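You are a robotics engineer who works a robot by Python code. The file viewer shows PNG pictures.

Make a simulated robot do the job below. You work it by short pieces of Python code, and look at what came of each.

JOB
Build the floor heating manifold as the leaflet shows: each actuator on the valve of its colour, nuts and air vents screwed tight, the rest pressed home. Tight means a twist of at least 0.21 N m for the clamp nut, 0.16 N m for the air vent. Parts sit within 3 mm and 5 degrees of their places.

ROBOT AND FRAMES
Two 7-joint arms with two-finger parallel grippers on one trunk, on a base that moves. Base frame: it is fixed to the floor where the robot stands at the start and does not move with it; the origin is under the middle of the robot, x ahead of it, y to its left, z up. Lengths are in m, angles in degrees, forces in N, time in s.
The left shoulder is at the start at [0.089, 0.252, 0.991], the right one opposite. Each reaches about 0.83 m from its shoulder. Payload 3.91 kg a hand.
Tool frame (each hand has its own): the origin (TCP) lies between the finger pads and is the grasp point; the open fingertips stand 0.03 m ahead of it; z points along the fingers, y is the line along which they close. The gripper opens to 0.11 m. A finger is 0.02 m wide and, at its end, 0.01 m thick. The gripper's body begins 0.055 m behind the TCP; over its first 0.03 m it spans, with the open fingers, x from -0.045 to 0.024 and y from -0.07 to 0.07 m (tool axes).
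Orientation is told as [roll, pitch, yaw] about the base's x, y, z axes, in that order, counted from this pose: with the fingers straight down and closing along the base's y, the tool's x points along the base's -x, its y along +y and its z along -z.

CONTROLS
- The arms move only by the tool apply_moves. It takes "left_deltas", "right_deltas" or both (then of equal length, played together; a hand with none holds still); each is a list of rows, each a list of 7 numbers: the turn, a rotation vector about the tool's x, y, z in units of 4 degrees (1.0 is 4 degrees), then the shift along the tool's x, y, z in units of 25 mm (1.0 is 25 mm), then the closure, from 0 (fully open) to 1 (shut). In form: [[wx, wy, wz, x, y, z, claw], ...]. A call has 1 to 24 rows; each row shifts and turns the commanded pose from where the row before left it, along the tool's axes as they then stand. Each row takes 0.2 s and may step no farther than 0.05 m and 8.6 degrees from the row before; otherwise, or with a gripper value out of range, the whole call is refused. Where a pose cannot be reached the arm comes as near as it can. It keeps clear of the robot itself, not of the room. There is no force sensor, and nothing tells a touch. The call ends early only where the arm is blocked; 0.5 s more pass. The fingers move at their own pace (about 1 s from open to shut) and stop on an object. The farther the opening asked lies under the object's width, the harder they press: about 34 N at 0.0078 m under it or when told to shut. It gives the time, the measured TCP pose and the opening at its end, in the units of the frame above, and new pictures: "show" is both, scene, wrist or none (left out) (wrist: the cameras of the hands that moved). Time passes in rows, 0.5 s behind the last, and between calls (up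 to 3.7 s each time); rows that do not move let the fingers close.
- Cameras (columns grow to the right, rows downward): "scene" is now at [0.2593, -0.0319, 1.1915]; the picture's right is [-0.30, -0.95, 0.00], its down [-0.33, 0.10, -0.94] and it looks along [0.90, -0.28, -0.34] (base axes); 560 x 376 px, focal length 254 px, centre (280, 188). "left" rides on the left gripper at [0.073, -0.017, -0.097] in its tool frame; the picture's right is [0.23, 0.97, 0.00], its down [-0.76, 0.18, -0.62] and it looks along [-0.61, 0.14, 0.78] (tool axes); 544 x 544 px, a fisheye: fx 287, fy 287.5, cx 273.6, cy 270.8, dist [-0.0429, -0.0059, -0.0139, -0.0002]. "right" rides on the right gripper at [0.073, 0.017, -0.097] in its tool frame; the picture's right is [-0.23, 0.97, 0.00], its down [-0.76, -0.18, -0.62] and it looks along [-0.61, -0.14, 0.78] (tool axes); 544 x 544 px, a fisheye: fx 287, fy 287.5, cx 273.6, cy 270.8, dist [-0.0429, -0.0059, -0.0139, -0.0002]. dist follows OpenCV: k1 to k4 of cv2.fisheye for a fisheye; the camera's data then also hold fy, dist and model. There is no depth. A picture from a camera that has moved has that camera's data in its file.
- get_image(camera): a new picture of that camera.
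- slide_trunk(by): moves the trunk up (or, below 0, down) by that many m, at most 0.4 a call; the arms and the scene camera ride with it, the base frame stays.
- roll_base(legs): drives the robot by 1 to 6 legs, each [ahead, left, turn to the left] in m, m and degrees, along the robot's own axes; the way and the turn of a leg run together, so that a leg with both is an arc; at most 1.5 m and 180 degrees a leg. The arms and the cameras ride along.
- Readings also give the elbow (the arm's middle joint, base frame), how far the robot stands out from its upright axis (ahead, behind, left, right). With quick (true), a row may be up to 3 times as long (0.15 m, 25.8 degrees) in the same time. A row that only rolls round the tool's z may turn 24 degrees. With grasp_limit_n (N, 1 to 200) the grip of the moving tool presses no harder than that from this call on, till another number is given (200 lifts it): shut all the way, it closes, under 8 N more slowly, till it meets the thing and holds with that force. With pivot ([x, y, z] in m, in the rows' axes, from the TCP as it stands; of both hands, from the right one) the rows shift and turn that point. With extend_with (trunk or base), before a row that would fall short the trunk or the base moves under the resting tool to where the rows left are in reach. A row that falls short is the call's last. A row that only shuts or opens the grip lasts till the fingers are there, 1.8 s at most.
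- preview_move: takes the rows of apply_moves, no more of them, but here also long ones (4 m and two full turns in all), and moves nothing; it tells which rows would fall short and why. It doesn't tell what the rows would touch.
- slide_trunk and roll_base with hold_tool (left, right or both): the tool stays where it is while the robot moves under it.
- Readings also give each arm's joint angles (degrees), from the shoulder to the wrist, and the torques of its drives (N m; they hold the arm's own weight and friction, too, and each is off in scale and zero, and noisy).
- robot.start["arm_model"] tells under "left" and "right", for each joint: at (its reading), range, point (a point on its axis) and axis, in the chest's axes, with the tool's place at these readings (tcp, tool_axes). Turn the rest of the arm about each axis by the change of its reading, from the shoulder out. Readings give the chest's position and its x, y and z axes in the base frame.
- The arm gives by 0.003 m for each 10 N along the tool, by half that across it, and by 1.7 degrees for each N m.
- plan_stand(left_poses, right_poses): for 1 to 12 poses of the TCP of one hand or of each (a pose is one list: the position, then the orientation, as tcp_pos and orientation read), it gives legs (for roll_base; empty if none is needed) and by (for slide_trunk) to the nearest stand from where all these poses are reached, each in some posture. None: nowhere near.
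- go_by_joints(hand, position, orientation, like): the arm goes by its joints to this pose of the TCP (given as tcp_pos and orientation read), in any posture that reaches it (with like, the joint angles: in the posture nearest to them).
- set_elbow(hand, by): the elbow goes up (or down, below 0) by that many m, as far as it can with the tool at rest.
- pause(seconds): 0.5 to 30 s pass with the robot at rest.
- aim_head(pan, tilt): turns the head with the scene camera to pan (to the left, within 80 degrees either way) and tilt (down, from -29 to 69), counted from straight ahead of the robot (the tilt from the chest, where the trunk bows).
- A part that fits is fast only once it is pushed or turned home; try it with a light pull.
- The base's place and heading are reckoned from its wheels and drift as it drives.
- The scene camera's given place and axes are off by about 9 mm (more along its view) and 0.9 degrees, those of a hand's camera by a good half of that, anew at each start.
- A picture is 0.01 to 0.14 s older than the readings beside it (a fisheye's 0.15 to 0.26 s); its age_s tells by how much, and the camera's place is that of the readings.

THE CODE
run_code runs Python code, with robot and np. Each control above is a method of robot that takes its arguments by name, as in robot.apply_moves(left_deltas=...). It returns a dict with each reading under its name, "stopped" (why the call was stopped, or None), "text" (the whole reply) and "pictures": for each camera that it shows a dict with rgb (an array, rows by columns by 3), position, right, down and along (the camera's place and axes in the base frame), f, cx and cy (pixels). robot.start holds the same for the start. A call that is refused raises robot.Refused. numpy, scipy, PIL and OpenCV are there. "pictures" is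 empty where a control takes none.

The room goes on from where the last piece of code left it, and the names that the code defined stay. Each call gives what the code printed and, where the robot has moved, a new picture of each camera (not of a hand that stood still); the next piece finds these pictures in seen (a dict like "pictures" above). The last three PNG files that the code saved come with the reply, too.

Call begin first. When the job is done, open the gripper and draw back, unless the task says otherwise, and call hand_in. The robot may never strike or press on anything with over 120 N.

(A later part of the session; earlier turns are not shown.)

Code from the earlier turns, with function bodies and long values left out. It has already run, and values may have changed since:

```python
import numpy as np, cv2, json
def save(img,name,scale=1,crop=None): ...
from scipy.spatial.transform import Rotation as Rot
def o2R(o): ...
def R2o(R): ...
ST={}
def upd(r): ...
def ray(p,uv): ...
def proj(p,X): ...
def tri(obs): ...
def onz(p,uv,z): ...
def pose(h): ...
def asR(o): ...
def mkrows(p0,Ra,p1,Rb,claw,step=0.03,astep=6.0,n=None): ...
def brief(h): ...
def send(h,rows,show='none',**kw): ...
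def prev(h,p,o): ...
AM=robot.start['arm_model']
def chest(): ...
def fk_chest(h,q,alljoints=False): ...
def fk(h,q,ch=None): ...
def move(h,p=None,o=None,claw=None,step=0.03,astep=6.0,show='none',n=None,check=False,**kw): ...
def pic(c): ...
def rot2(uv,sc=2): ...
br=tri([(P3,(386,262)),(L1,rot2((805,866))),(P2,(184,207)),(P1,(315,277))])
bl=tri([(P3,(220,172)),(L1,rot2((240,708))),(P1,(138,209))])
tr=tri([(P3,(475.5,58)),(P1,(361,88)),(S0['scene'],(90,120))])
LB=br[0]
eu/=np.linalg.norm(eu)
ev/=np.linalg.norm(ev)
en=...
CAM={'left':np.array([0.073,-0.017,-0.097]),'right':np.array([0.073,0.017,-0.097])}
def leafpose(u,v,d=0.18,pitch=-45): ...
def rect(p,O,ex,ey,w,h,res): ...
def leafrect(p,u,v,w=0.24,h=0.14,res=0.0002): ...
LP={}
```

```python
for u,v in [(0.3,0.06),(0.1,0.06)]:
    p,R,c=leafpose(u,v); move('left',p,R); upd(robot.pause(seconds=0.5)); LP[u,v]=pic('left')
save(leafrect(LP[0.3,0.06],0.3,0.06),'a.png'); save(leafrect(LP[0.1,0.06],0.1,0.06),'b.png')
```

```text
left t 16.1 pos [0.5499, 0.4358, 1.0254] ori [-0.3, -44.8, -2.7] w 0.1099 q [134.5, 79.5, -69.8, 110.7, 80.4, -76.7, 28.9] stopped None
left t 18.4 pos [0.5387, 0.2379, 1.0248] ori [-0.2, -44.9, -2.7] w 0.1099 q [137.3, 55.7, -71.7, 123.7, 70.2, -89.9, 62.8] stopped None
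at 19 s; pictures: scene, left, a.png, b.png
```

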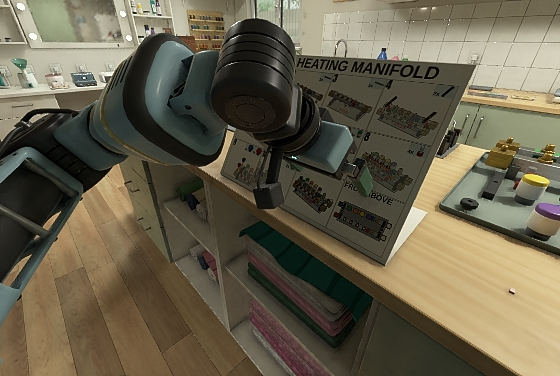

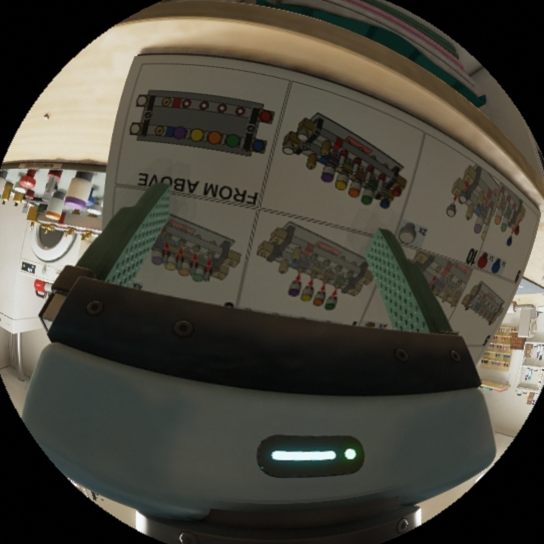

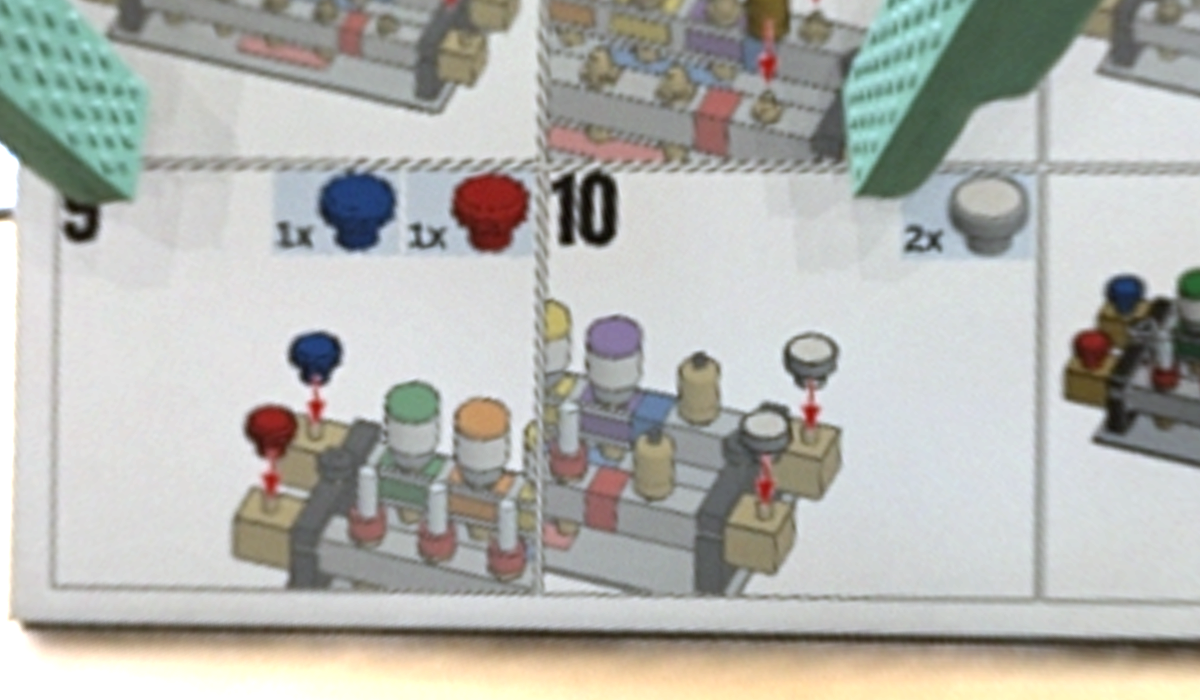

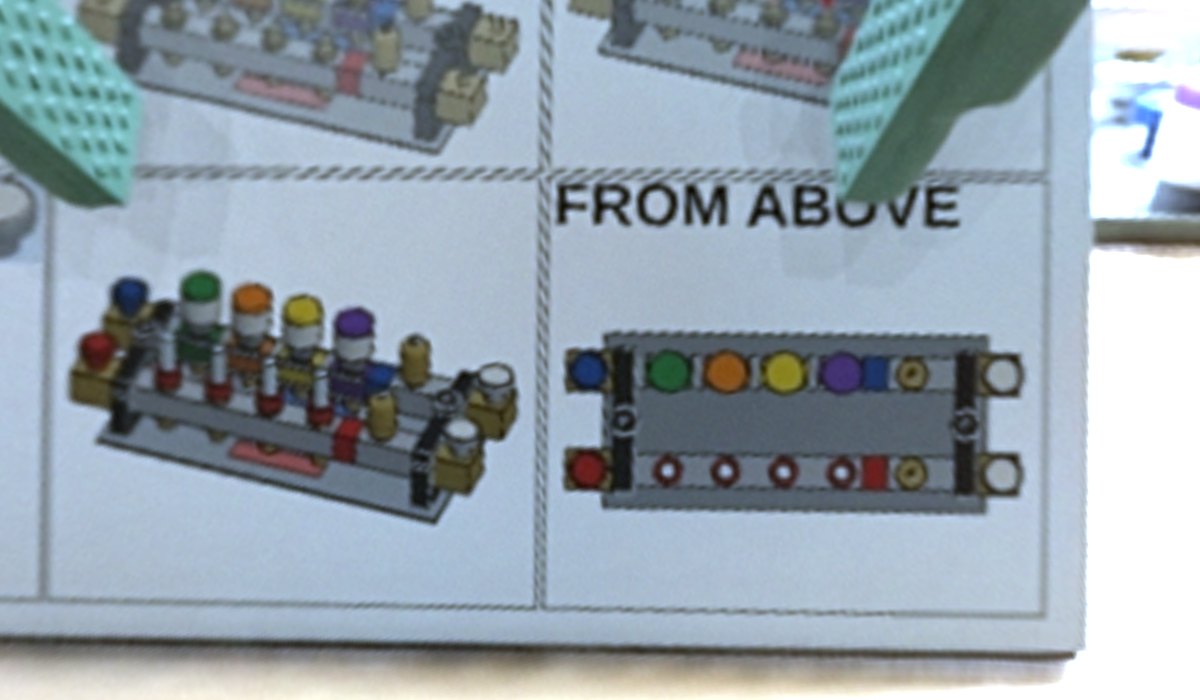

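```python
move('left',[0.50,0.30,1.15],[0,-40,0])
r=upd(robot.slide_trunk(by=0.26)); print(r['text'])
r=upd(robot.aim_head(pan=0,tilt=35)); P4=r['pictures']['scene']; save(P4,'a.png',2); print(ST['head pan, tilt'],P4['position'])
```

```text
left t 20.3 pos [0.5015, 0.3005, 1.1499] ori [-0.1, -40.0, 0.0] w 0.1099 q [152.4, 55.6, -64.2, 108.8, 87.3, -105.9, 51.0] stopped None
t: 24.0
left_tcp_pos: [0.5041, 0.2991, 1.4083]
left_orientation: [0.1, -40.0, -0.2]
left_gripper_width: 0.1099
left_joint angles: [108.5, 42.9, -47.7, 94.5, 68.7, -111.1, 39.2]
left_joint torques: [15.69, -0.47, 7.04, -0.11, -0.33, 0.37, 0.12]
left_elbow: [0.2596, 0.4632, 1.3176]
right_tcp_pos: [0.3344, -0.2762, 1.4012]
right_orientation: [0.1, 0.5, 0.3]
right_gripper_width: 0.1098
right_joint angles: [0.1, 145.0, 35.8, 97.0, 147.0, -96.8, 33.2]
right_joint torques: [9.37, 4.25, 4.11, -5.74, -0.16, 0.03, 0.04]
right_elbow: [0.0718, -0.4301, 1.5319]
trunk travel left (down, up): [-0.51, 0.004]
robot x, y, heading: [-0.0013, -0.0027, 0.3]
stands out: [0.53, 0.28, 0.544, 0.509]
chest position: [-0.0105, -0.0001, 1.2583]
chest axes: [[0.9891, 0.0, -0.1472], [0.0, 1.0, 0.0], [0.1472, 0.0, 0.9891]]
head pan, tilt: [40.0, 29.9]
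[0.0, 35.0] [0.1156 0.     1.4486]
at 25 s; pictures: scene, right, left, a.png
```

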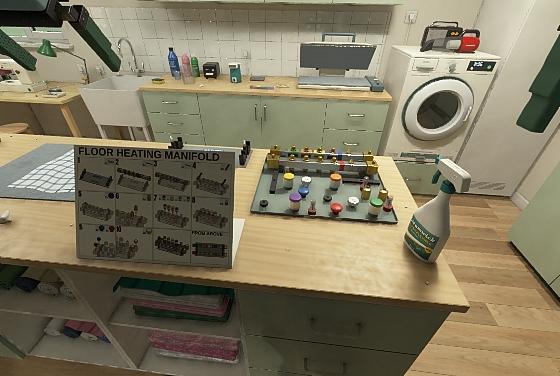

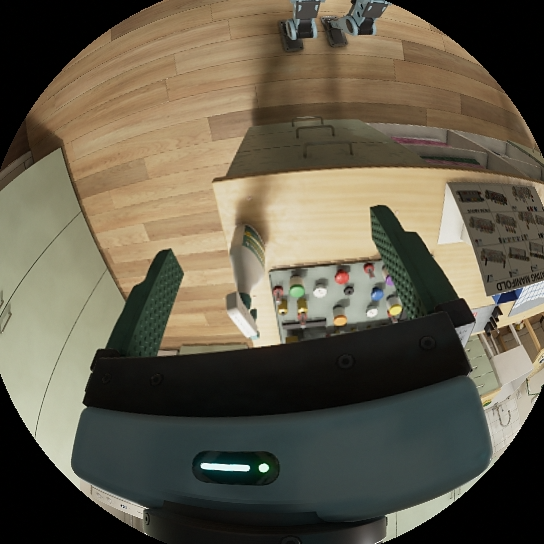

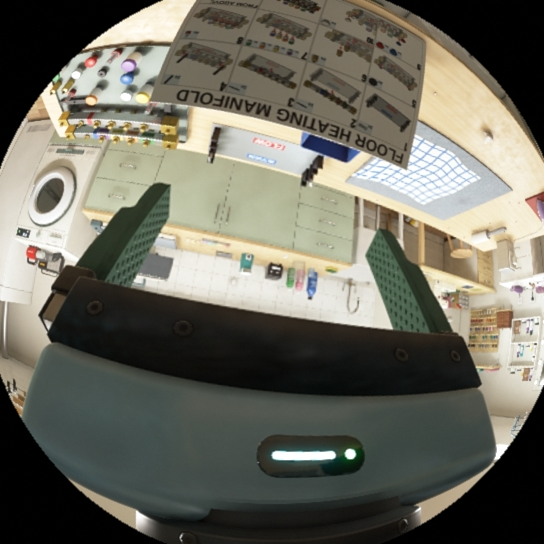

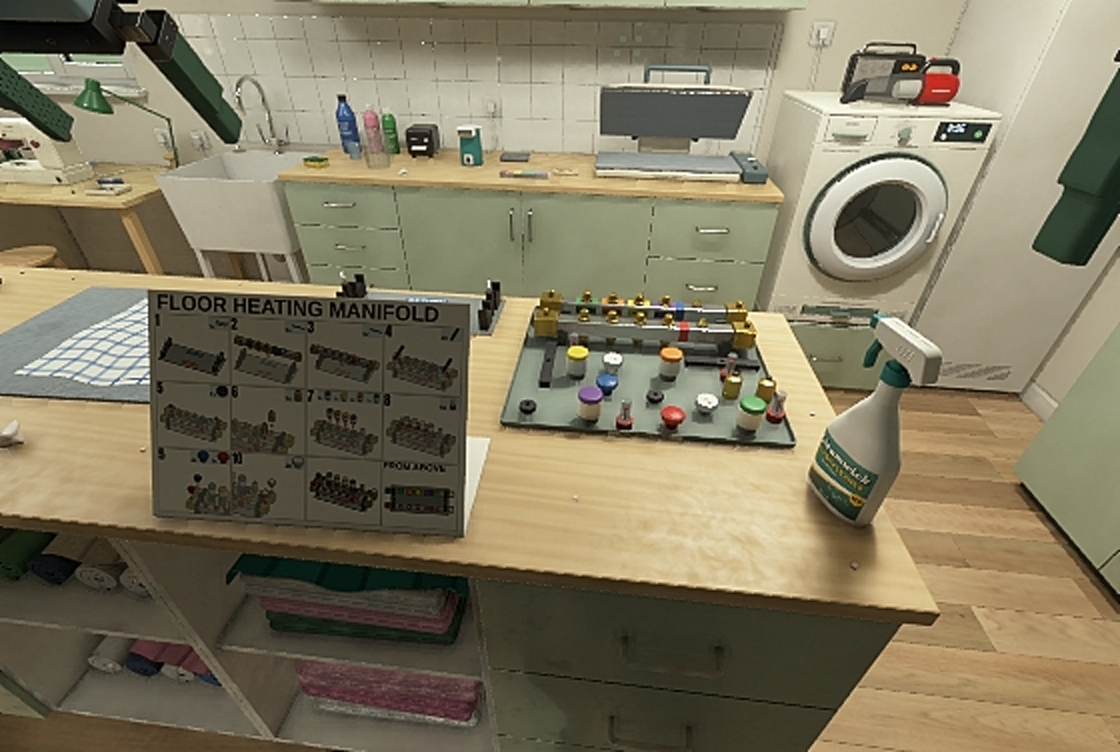

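```python
print('far edge',onz(P4,(392,157),0.9),onz(P4,(260,149),0.9),onz(P4,(20,134),0.9))
print('near corner',onz(P4,(468,305),0.9))
print('plate', onz(P4,(253,149),0.905),onz(P4,(246,166),0.905))
print('tray', onz(P4,(250,213),0.9),onz(P4,(398,222),0.9),onz(P4,(376,160),0.9),onz(P4,(268,158),0.9))
print('floor: cupboard',onz(P4,(508,240),0),'boiler',onz(P4,(508,195),0),onz(P4,(440,195),0),'washer',onz(P4,(415,194),0))
print('counter top',onz(P4,(391,98),0.9),onz(P4,(140,88),0.9))
r=upd(robot.aim_head(pan=-55,tilt=40)); P5=r['pictures']['scene']; save(P5,'a.png',2); print(ST['head pan, tilt'],P5['position'])
r=upd(robot.aim_head(pan=-80,tilt=45)); P6=r['pictures']['scene']; save(P6,'b.png',2); print(ST['head pan, tilt'],P6['position'])
```

```text
far edge [ 1.145  -0.5103  0.9   ] [1.2262 0.0967 0.9   ] [1.4068 1.4053 0.9   ]
near corner [ 0.4357 -0.4269  0.9   ]
plate [1.2161 0.1292 0.905 ] [1.0546 0.1449 0.905 ]
tray [0.7548 0.0992 0.9   ] [ 0.7115 -0.3728  0.9   ] [ 1.1167 -0.4286  0.9   ] [1.1353 0.0546 0.9   ]
floor: cupboard [ 1.4867 -1.7534  0.    ] boiler [ 2.0672 -2.1799  0.    ] [ 2.067  -1.5296  0.    ] washer [ 2.0831 -1.2976  0.    ]
counter top [ 2.0934 -0.8448  0.9   ] [2.3958 1.2036 0.9   ]
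[-54.9, 40.0] [ 0.0715 -0.0776  1.4402]
[-80.0, 45.1] [ 0.0328 -0.0889  1.432 ]
at 28 s; pictures: scene, a.png, b.png
```

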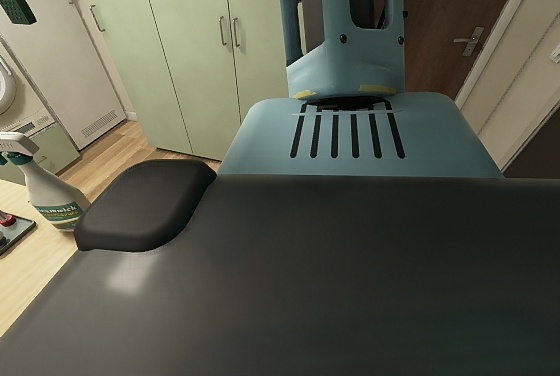

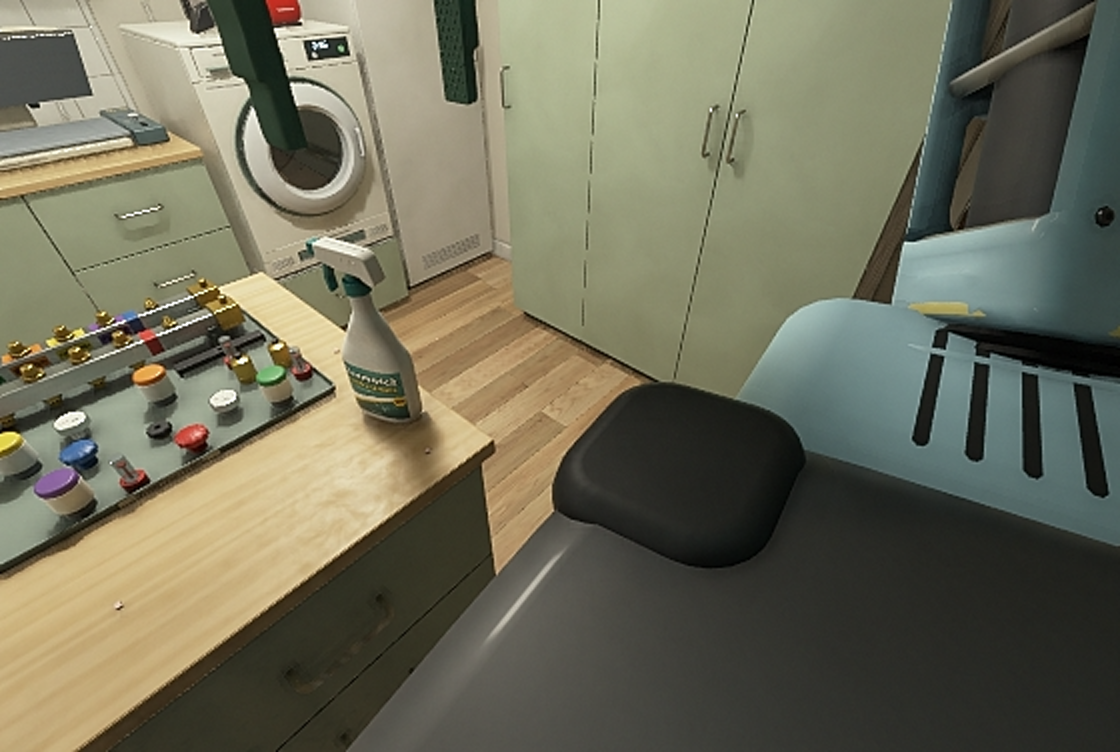

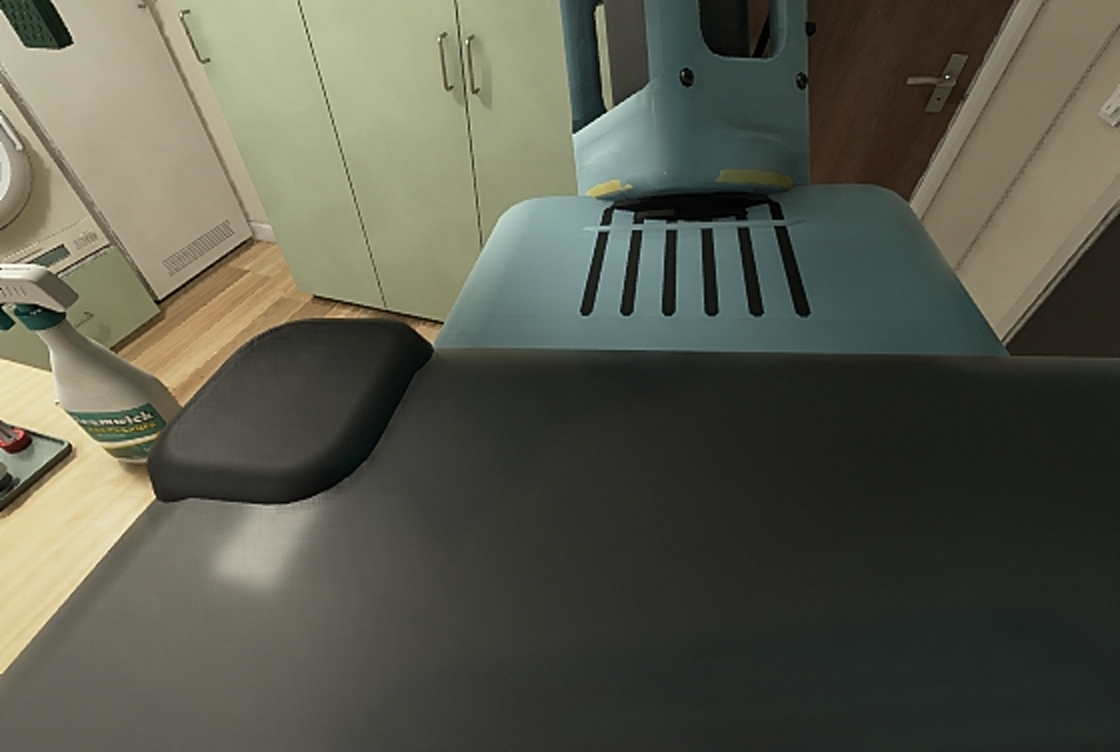

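```python
from scipy.optimize import least_squares
print('cupboard',onz(P5,(261.5,156.5),0),onz(P5,(325,190),0),onz(P6,(221,161),0))
def ik(h,p,R,q0,ch=None,w=0.002):
    rg=np.array(AM[h]['range']); q0=np.clip(q0,rg[:,0]+1,rg[:,1]-1)
    def f(q):
        P,Rt,_,_=fk(h,q,ch)
        return np.r_[(P-p)*10,Rot.from_matrix(Rt.T@R).as_rotvec(),w*np.radians(q-q0)]
    s=least_squares(f,q0,bounds=(rg[:,0],rg[:,1]),x_scale=50,max_nfev=60)
    return s.x,np.linalg.norm(s.fun[:6])
rng=np.random.default_rng(0)
for h,sg in(('left',1),('right',-1)):
    rg=np.array(AM[h]['range'])
    for i in range(14):
        q,e=ik(h,np.array([0.42,0.2*sg,1.2]),o2R([0,0,0]),rng.uniform(rg[:,0],rg[:,1]))
        if e<1e-3: print(h,np.round(q),fk(h,q)[2][3])
```

```text
cupboard [ 1.5068 -1.7891  0.    ] [ 0.7206 -1.6872  0.    ] [ 0.8591 -1.7398  0.    ]
left [ -41.  141.   60.  105.  -61.   81. -124.] [0.2278 0.4391 1.424 ]
left [  99.   41.  -67.  105.  -83.  112. -114.] [0.2788 0.4468 1.27  ]
left [ 113.   43.  -85.  105.  -76.  101. -116.] [0.2625 0.4571 1.3241]
left [  96.   39.  -63.  105.   95. -115.   67.] [0.2822 0.4424 1.2578]
left [-32. 147.  47. 105. 128. -72.  50.] [0.2113 0.4145 1.4653]
left [ 116.   43.  -89.  105.  -74.   99. -116.] [0.2593 0.4575 1.3341]
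right [  96.   39.  -63.  105.   95. -115.   67.] [ 0.2825 -0.4428  1.2578]
right [  96.   39.  -63.  105.   95. -115.   67.] [ 0.2825 -0.4428  1.2578]
right [  96.   39.  -63.  105.  -85.  115. -113.] [ 0.2825 -0.4427  1.2577]
right [-41. 142.  60. 105. 120. -81.  56.] [ 0.2274 -0.4387  1.4257]
at 28 s; pictures: none, as the robot has not moved
```

```python
upd(robot.aim_head(pan=0,tilt=35))
q,e=ik('right',np.array([0.44,-0.24,1.33]),o2R([0,-25,0]),np.array([110,42,-75,105,100,-107,65.]));print(q,e)
try:
    r=upd(robot.go_by_joints(hand='right',position=[0.44,-0.24,1.33],orientation=[0,-25,0],like=[float(x) for x in q])); brief('right')
except robot.Refused as e: print(e)
move('left',[0.44,0.24,1.33],[0,-25,0]); print(ST['stands out'],ST['left_elbow'],ST['right_elbow'])
```

```text
[ 118.3403   47.3743  -70.4672  106.9605   91.3477 -106.1236   59.2005] 7.268136941461872e-07
it found no way there; nothing moved
left t 31.6 pos [0.4392, 0.2403, 1.3297] ori [0.2, -25.0, 0.0] w 0.1099 q [118.4, 47.2, -70.5, 107.0, 91.4, -106.5, 59.5] stopped None
[0.461, 0.28, 0.552, 0.51] [0.239, 0.4788, 1.35] [0.0709, -0.4295, 1.532]
at 32 s; pictures: scene, left
```

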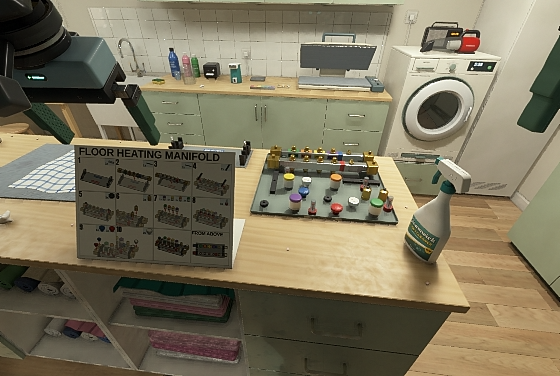

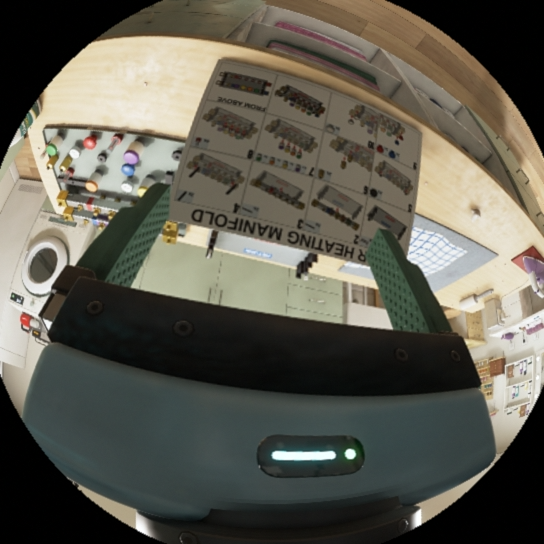

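```python
print(prev('right',[0.52,-0.24,1.38],[0,-55,0])['text'])
move('right',[0.52,-0.24,1.38],[0,-55,0]); print(ST['right_elbow'])
r=upd(robot.set_elbow(hand='right',by=-0.2)); brief('right'); print(ST['right_elbow'])
```

```text
every row is in reach
right t 34.2 pos [0.5193, -0.2419, 1.3818] ori [-0.6, -55.0, 0.2] w 0.1098 q [-18.5, 138.3, 50.3, 107.7, 85.0, -55.9, 65.4] stopped None
[0.1408, -0.4542, 1.4822]
right t 36.4 pos [0.52, -0.2409, 1.3803] ori [-0.5, -55.1, 0.2] w 0.1098 q [-66.1, 132.7, 112.4, 107.7, 63.1, -90.3, 55.0] stopped None
[0.241, -0.4754, 1.3376]
at 36 s; pictures: scene, right
```

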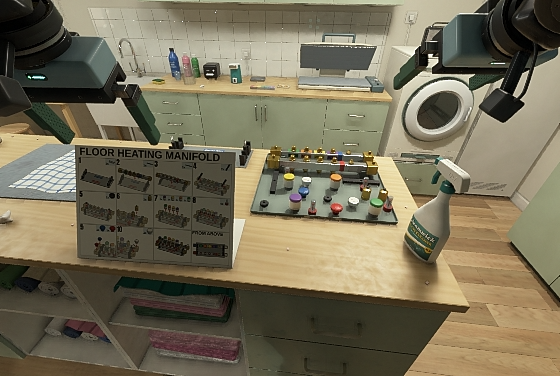

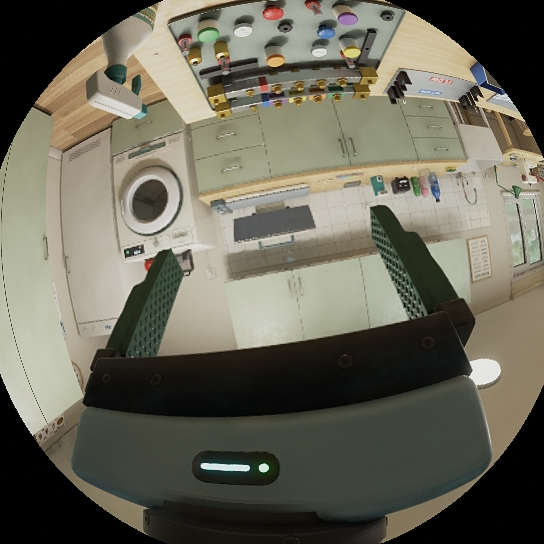

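```python
print(prev('right',[0.46,-0.50,1.38],[0,-55,0])['text'])
move('right',[0.46,-0.50,1.38],[0,-55,0]); print(ST['right_elbow'])
qa=np.array(ST['right_joint angles'])
q,e=ik('right',np.array([0.48,-0.42,1.36]),o2R([0,-50,0]),np.array([110,65,-75,105,70,-90,55.]));print(q,e)
for a in np.linspace(0,1,7): print(fk('right',qa+(q-qa)*a)[0])
try:
    r=upd(robot.go_by_joints(hand='right',position=[0.48,-0.42,1.36],orientation=[0,-50,0],like=[float(x) for x in q])); brief('right')
except robot.Refused as e: print(e)
```

```text
every row is in reach
right t 38.8 pos [0.4617, -0.5018, 1.3785] ori [0.5, -55.0, -0.4] w 0.1098 q [-43.8, 98.4, 89.0, 101.4, 84.2, -73.4, 20.9] stopped None
[0.0658, -0.5766, 1.3049]
[114.3226  72.2261 -68.6082 106.1479  77.5828 -82.4733  32.8739] 2.6285159359439426e-06
[ 0.4598 -0.5003  1.3782]
[ 0.4337 -0.5409  1.3691]
[ 0.4217 -0.5604  1.3457]
[ 0.43   -0.5495  1.3231]
[ 0.4515 -0.5117  1.3163]
[ 0.472  -0.4616  1.3303]
[ 0.48 -0.42  1.36]
right t 46.1 pos [0.4788, -0.4195, 1.3604] ori [0.3, -50.1, -0.3] w 0.1098 q [-67.5, 108.0, 114.9, 106.4, 77.2, -83.8, 32.9] stopped None
at 46 s; pictures: scene, right
```

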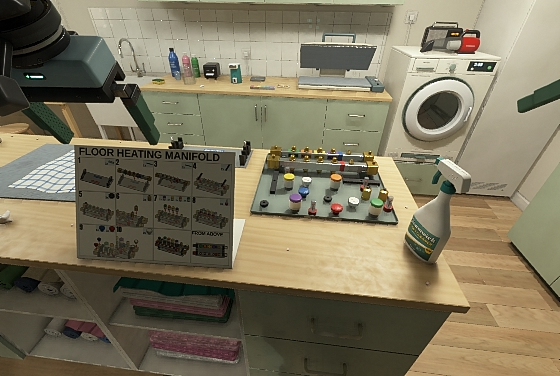

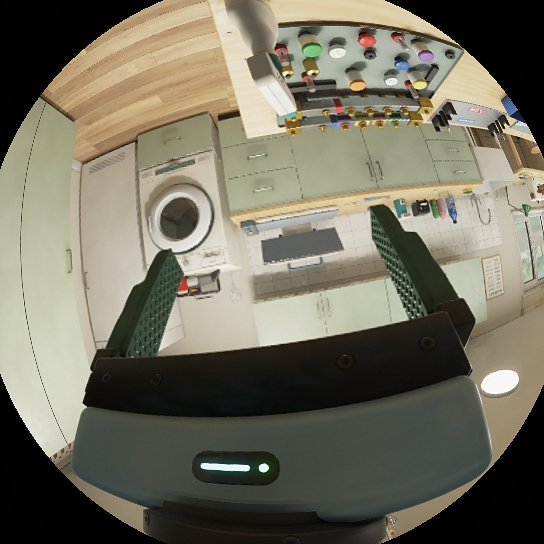

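```python
print(r['text'])
r=upd(robot.pause(seconds=0.5)); brief('right')
```

```text
t: 46.1
left_tcp_pos: [0.4381, 0.2398, 1.331]
left_orientation: [0.2, -25.0, -0.1]
left_gripper_width: 0.1099
left_joint angles: [119.0, 47.4, -70.9, 106.9, 91.7, -106.2, 59.4]
left_joint torques: [13.98, -1.5, 8.06, -2.36, -0.42, 0.23, 0.08]
left_elbow: [0.2359, 0.4763, 1.3511]
right_tcp_pos: [0.4788, -0.4195, 1.3604]
right_orientation: [0.3, -50.1, -0.3]
right_gripper_width: 0.1098
right_joint angles: [-67.5, 108.0, 114.9, 106.4, 77.2, -83.8, 32.9]
right_joint torques: [11.69, 2.17, 6.71, -0.82, -0.58, 0.68, -0.03]
right_elbow: [0.1315, -0.5591, 1.2966]
trunk travel left (down, up): [-0.51, 0.004]
robot x, y, heading: [-0.0015, -0.0027, 0.3]
stands out: [0.509, 0.28, 0.552, 0.632]
chest position: [-0.0123, 0.0002, 1.2589]
chest axes: [[0.9893, 0.0, -0.1457], [0.0, 1.0, 0.0], [0.1457, 0.0, 0.9893]]
head pan, tilt: [0.1, 34.9]
right t 46.6 pos [0.479, -0.4195, 1.3603] ori [0.3, -50.0, -0.2] w 0.1098 q [-67.5, 108.0, 114.9, 106.4, 77.2, -83.8, 32.9] stopped None
at 47 s; pictures: scene
```

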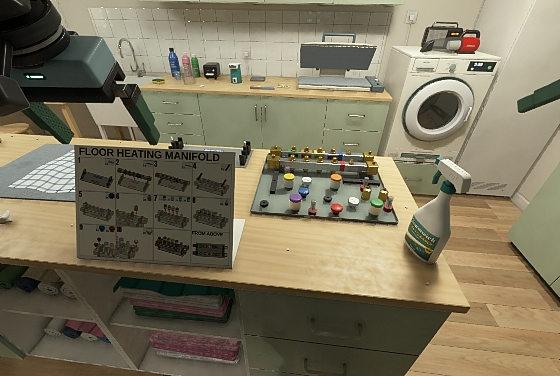

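```python
def goq(h,q):
    P,Rt,_,_=fk(h,q)
    try:
        r=upd(robot.go_by_joints(hand=h,position=[float(x) for x in P],orientation=[float(x) for x in R2o(Rt)],like=[float(x) for x in q])); brief(h); return True
    except robot.Refused as e: print('refused',e); return False
for q in ([-20,95,70,106,78,-80,30],[30,88,20,106,78,-80,30],[80,80,-30,106,78,-80,30]):
    print(fk('right',q)[0],R2o(fk('right',q)[1]))
    if not goq('right',q): break
```

```text
[ 0.4226 -0.5305  1.3913] [  1.0284 -55.945  -12.289 ]
right t 49.4 pos [0.4186, -0.531, 1.4022] ori [1.2, -57.2, -12.3] w 0.1098 q [-35.7, 94.9, 85.0, 105.8, 76.8, -80.2, 29.7] stopped None
[ 0.4065 -0.5561  1.3777] [ 12.7942 -55.8718 -23.5724]
right t 53.3 pos [0.4033, -0.5552, 1.3837] ori [13.2, -56.4, -23.9] w 0.1098 q [37.2, 118.3, -13.0, 105.6, 100.8, -47.3, 30.4] stopped None
[ 0.4446 -0.4926  1.3776] [ 14.5702 -55.7821 -16.2486]
right t 54.5 pos [0.4416, -0.4922, 1.3856] ori [14.8, -56.2, -16.2] w 0.1098 q [23.6, 115.4, 2.8, 105.7, 103.0, -46.7, 29.1] stopped None
at 55 s; pictures: scene, right, left
```

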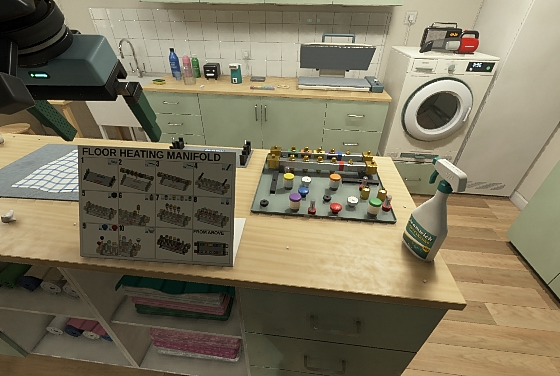

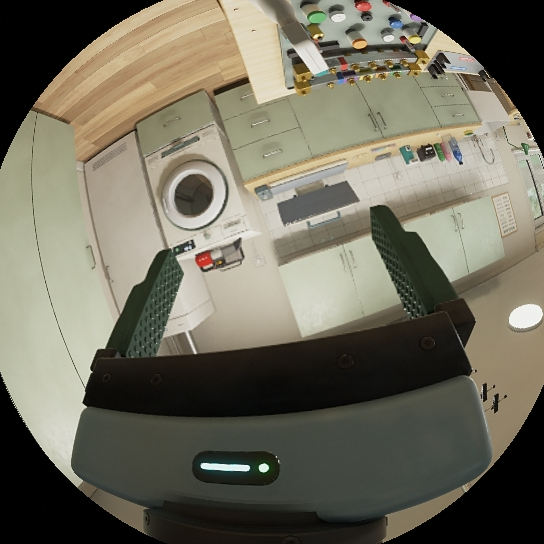

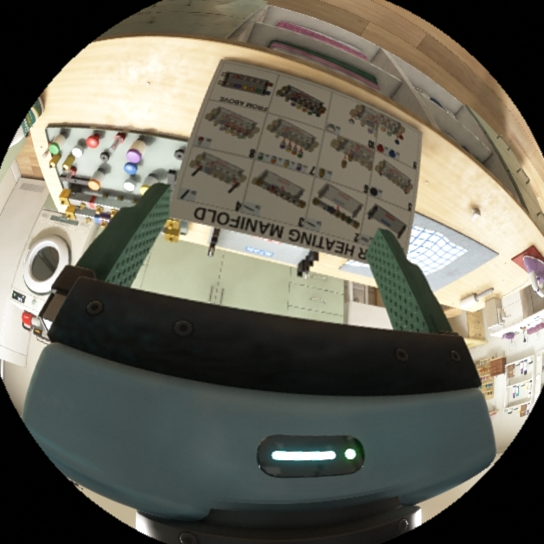

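```python
P,Rt,_,_=fk('right',[30,88,20,106,78,-80,30])
move('right',P,Rt); print(ST['right_elbow'])
r=upd(robot.set_elbow(hand='right',by=-0.28)); brief('right'); print(ST['right_elbow'])
```

```text
right t 56.5 pos [0.4047, -0.5549, 1.3749] ori [13.4, -56.4, -24.3] w 0.1098 q [40.2, 114.9, -13.3, 106.8, 96.8, -50.3, 32.2] stopped None
[-0.0488, -0.5587, 1.389]
right t 60.8 pos [0.403, -0.5552, 1.38] ori [13.6, -56.9, -24.6] w 0.1098 q [86.3, 92.1, -38.4, 106.8, 80.1, -75.7, 31.3] stopped None
[0.0112, -0.5864, 1.2808]
at 61 s; pictures: scene, right, left
```

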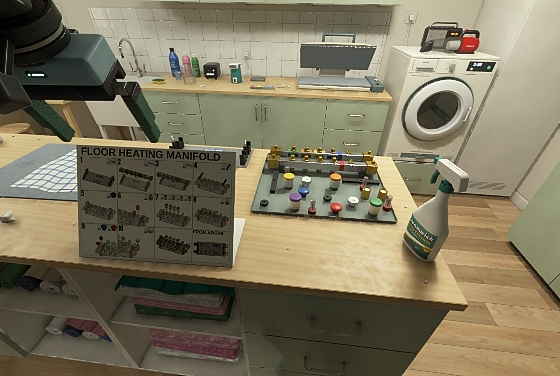

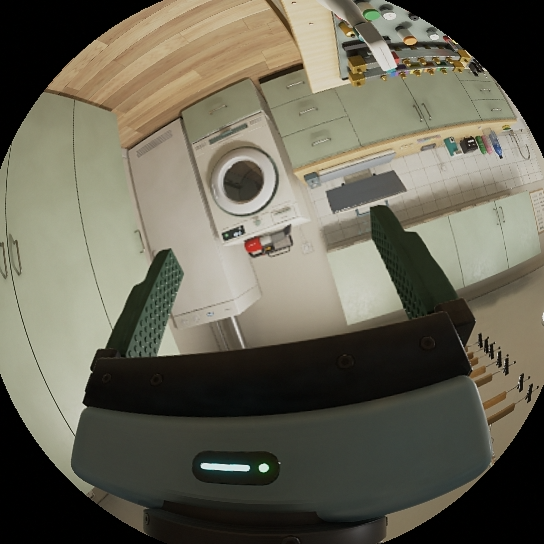

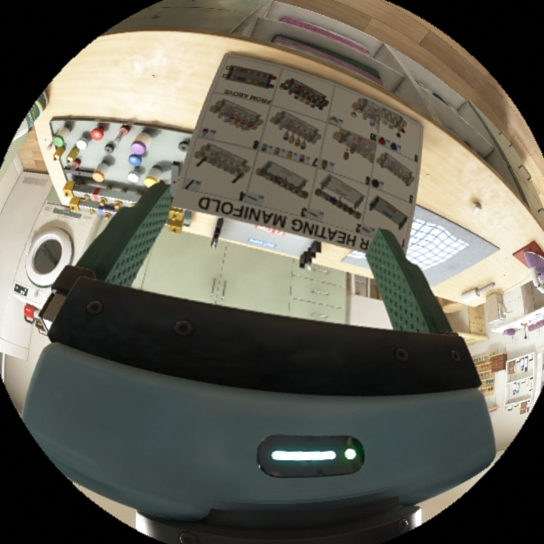

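```python
move('right',[0.48,-0.42,1.34],[0,-50,0]); print(ST['right_elbow'])
move('right',[0.44,-0.24,1.33],[0,-25,0]); brief('left'); print(ST['stands out'],ST['chest position'],ST['robot x, y, heading'])
```

```text
right t 62.5 pos [0.4847, -0.4184, 1.3286] ori [0.2, -48.8, 0.1] w 0.1098 q [88.7, 69.0, -41.5, 108.4, 71.0, -88.5, 31.3] stopped None
[0.1433, -0.5533, 1.2587]
right t 65.3 pos [0.4369, -0.2416, 1.3356] ori [-0.3, -25.2, -0.3] w 0.1098 q [118.9, 47.6, -71.1, 106.8, 91.8, -106.3, 59.1] stopped None
left t 65.3 pos [0.4387, 0.2397, 1.3307] ori [0.0, -24.9, 0.2] w 0.1099 q [118.2, 47.4, -71.1, 106.8, 91.5, -105.9, 59.2] stopped None
[0.461, 0.28, 0.552, 0.553] [-0.0138, -0.0002, 1.2593] [-0.0015, -0.0027, 0.3]
at 65 s; pictures: scene, right, left
```

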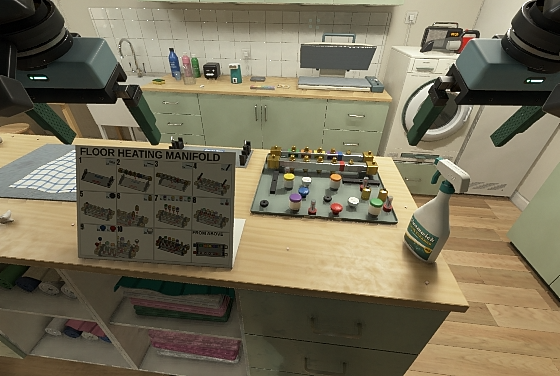

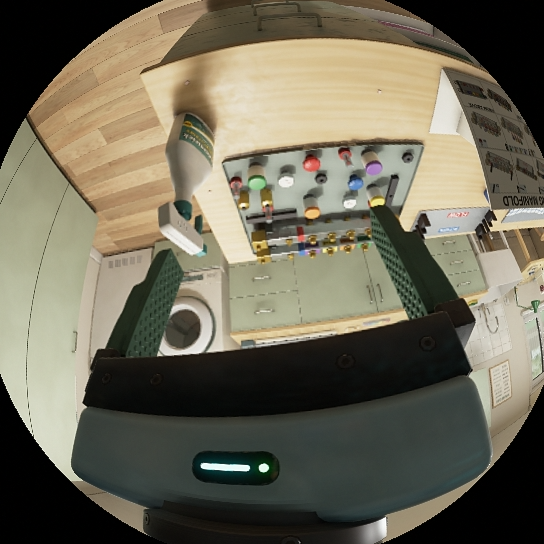

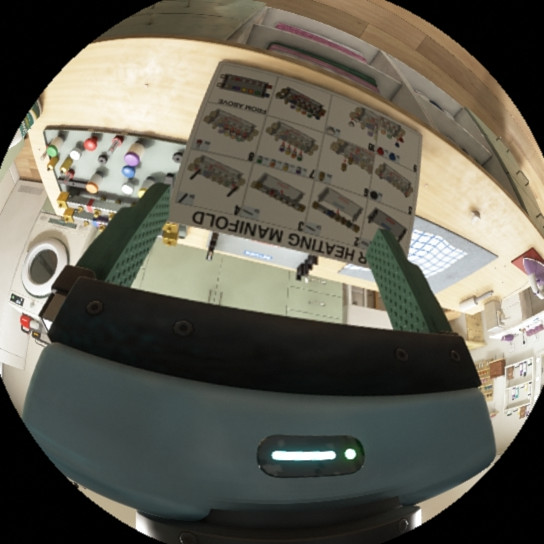

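```python
r=upd(robot.roll_base(legs=[[0,0,-7.6],[0,-0.86,0]])); print(ST['stopped'],ST['robot x, y, heading'])
r=upd(robot.aim_head(pan=0,tilt=40)); P7=r['pictures']['scene']; save(P7,'a.png',2)
```

```text
None [-0.1129, -0.8514, -7.6]
at 75 s; pictures: scene, right, left, a.png
```

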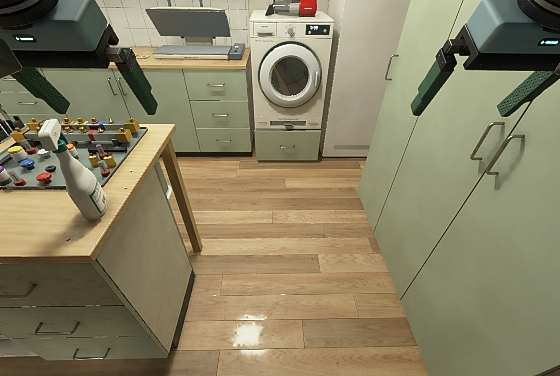

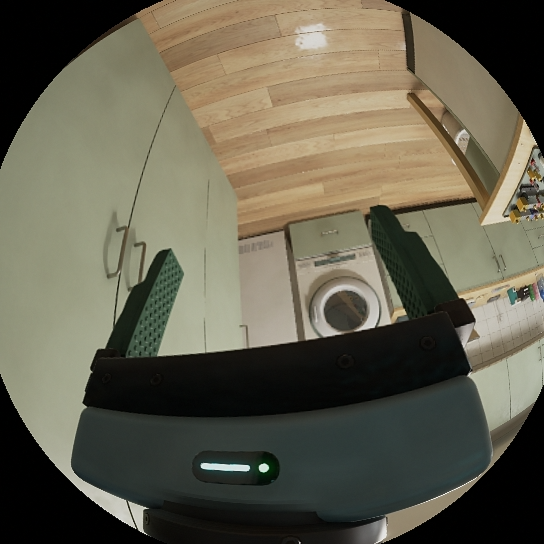

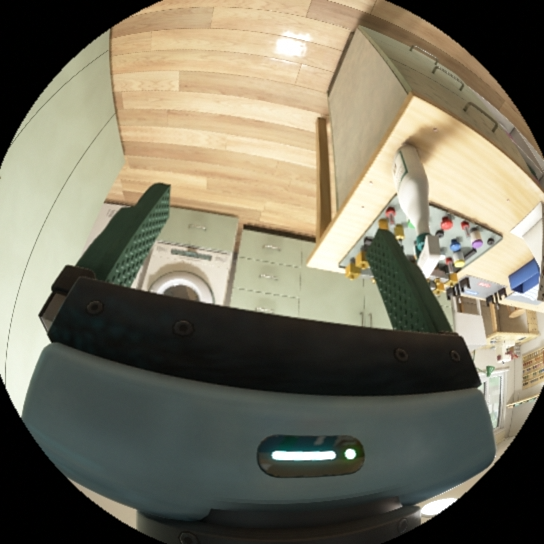

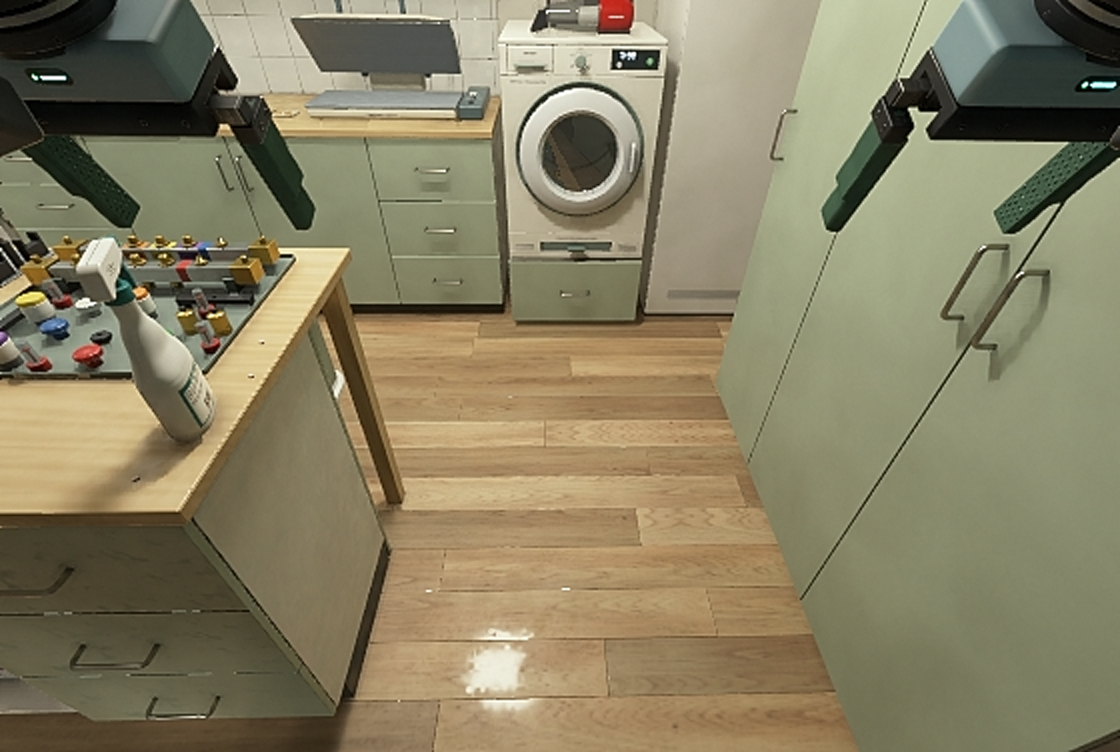

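```python
def inrobot(X):
    x,y,hd=ST['robot x, y, heading']; c,s_=np.cos(np.radians(hd)),np.sin(np.radians(hd))
    d=np.array(X)-[x,y,0]; return np.array([c*d[0]+s_*d[1],-s_*d[0]+c*d[1],d[2]])
Rr=seen['right']
print('handle',[inrobot(tri([(P7,(503,123)),(P5,(358,53))])[0])])
print('handle2',[inrobot(tri([(P7,(397,55)),(P5,(254,33))])[0])])
for nm,uv,z in[('cup bottom',(401,299),0.08),('cup corner',(358,191),0.08),('leg',(197,251),0),('corner',(175,124),.9),('corner near',(91,256),.9),('washer',(288,161),0),('counter',(246,62),.9),('body',(195,275),0)]: print(nm,inrobot(onz(P7,uv,z)))
```

```text
handle [array([ 0.8374, -0.6875,  1.0963])]
handle2 [array([ 1.6606, -0.6478,  1.1108])]
cup bottom [ 0.7835 -0.6637  0.08  ]
cup corner [ 1.6935 -0.6417  0.08  ]
leg [1.1581 0.5665 0.    ]
corner [1.2266 0.4993 0.9   ]
corner near [0.4863 0.4761 0.9   ]
washer [ 2.2531 -0.0803  0.    ]
counter [2.3516 0.2777 0.9   ]
body [0.9772 0.5337 0.    ]
at 75 s; pictures: none, as the robot has not moved
```

```python
r=upd(robot.roll_base(legs=[[0.25,0.09,0],[1.33,0,0]])); print(ST['stopped'],ST['robot x, y, heading'])
if not ST['stopped']:
    r=upd(robot.roll_base(legs=[[0,0,90]])); print(ST['stopped'],ST['robot x, y, heading'])
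P8=r['pictures']['scene']; save(P8,'a.png',2)
```

```text
None [1.4733, -0.97, -7.2]
None [1.474, -0.9695, 83.2]
at 87 s; pictures: scene, right, left, a.png
```

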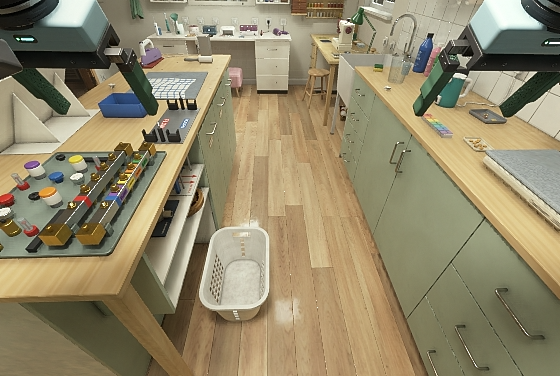

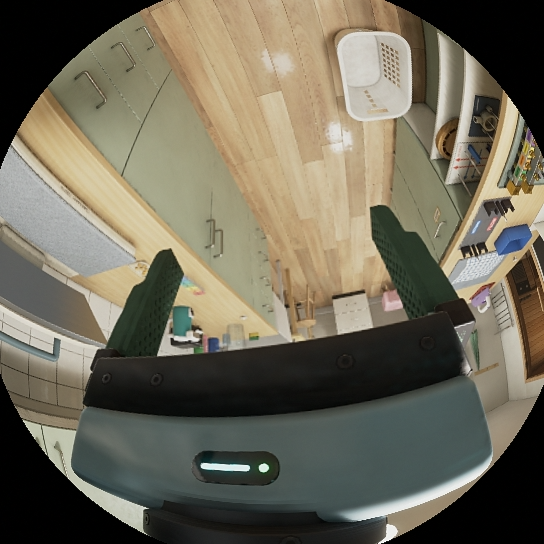

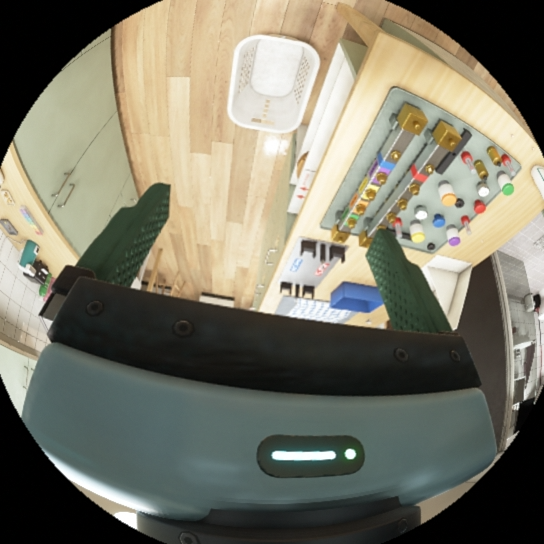

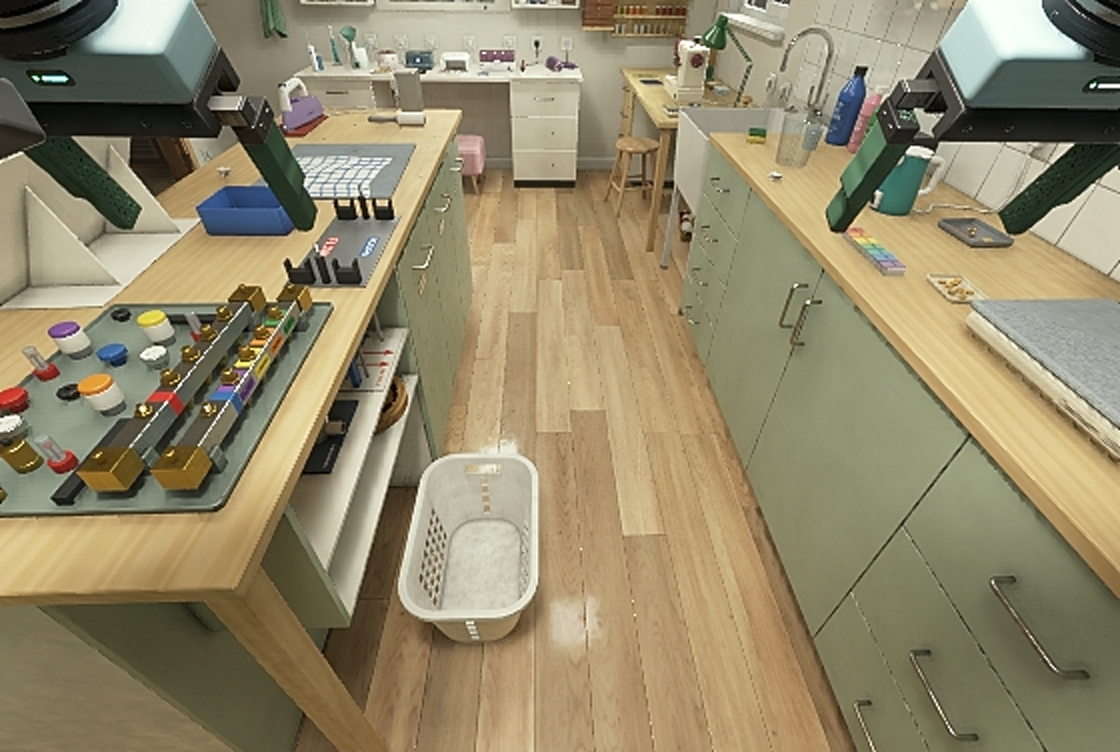

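```python
TH=np.radians(-7.0); EA=np.array([np.cos(TH),np.sin(TH),0]); EB=np.array([-np.sin(TH),np.cos(TH),0]); EZ=np.array([0,0,1.])
def ab(X): X=np.array(X); return np.array([X@EA,X@EB,X[2]])
def xyz(a,b,z): return a*EA+b*EB+z*EZ
L8,R8=seen['left'],seen['right']
print('robot',ab(ST['robot x, y, heading'][:2]+[0]))
print('basket far rim mid',[ (ab(x[0]),x[1]) for x in [tri([(P8,(241,227.5)),(L8,(264,130)),(R8,(378,120))])]])
print('basket near rim mid',[ (ab(x[0]),x[1]) for x in [tri([(P8,(234,310)),(L8,(279,36)),(R8,(370,29))])]])
for uv in[(199,295),(211,235),(269,235),(269,295),(234,310),(241,227)]: print(uv,ab(onz(P8,uv,0.27)))
for nm,uv,z in[('corner',(121,295),.9),('edge far',(230,56),.9),('tray',(111,255),.905),('tray',(166,152),.905),('tray',(54,152),.905),('plate',(183,143),.905),('plate',(198,111),.905),('plate',(144,141),.905),('counter',(355,67),.9),('counter',(559,279),.9),('bin',(103,118),.9),('bin',(146,117),.9)]: print(nm,ab(onz(P8,uv,z)))
save(L8,'a.png',3,(200,0,544,340))
```

```text
robot [ 1.5812 -0.7826  0.    ]
basket far rim mid [(array([1.3379, 0.3817, 0.2293]), [0.0085, 0.0146, 0.0127])]
basket near rim mid [(array([ 1.3787, -0.155 ,  0.285 ]), [0.0097, 0.0078, 0.0074])]
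(199, 295) [ 1.189  -0.0744  0.27  ]
(211, 235) [1.1685 0.2913 0.27  ]
(269, 235) [1.5098 0.293  0.27  ]
(269, 295) [ 1.5237 -0.0728  0.27  ]
(234, 310) [ 1.3665 -0.1445  0.27  ]
(241, 227) [1.3374 0.3541 0.27  ]
corner [ 1.2262 -0.398   0.9   ]
edge far [1.1299 1.768  0.9   ]
tray [ 1.1541 -0.2972  0.905 ]
tray [1.1233 0.1859 0.905 ]
tray [0.6797 0.1836 0.905 ]
plate [1.1697 0.2565 0.905 ]
plate [1.1501 0.5824 0.905 ]
plate [1.     0.2724 0.905 ]
counter [2.1468 1.4263 0.9   ]
counter [ 2.227  -0.3545  0.9   ]
bin [0.6973 0.5072 0.9   ]
bin [0.9053 0.5198 0.9   ]
at 87 s; pictures: a.png
```

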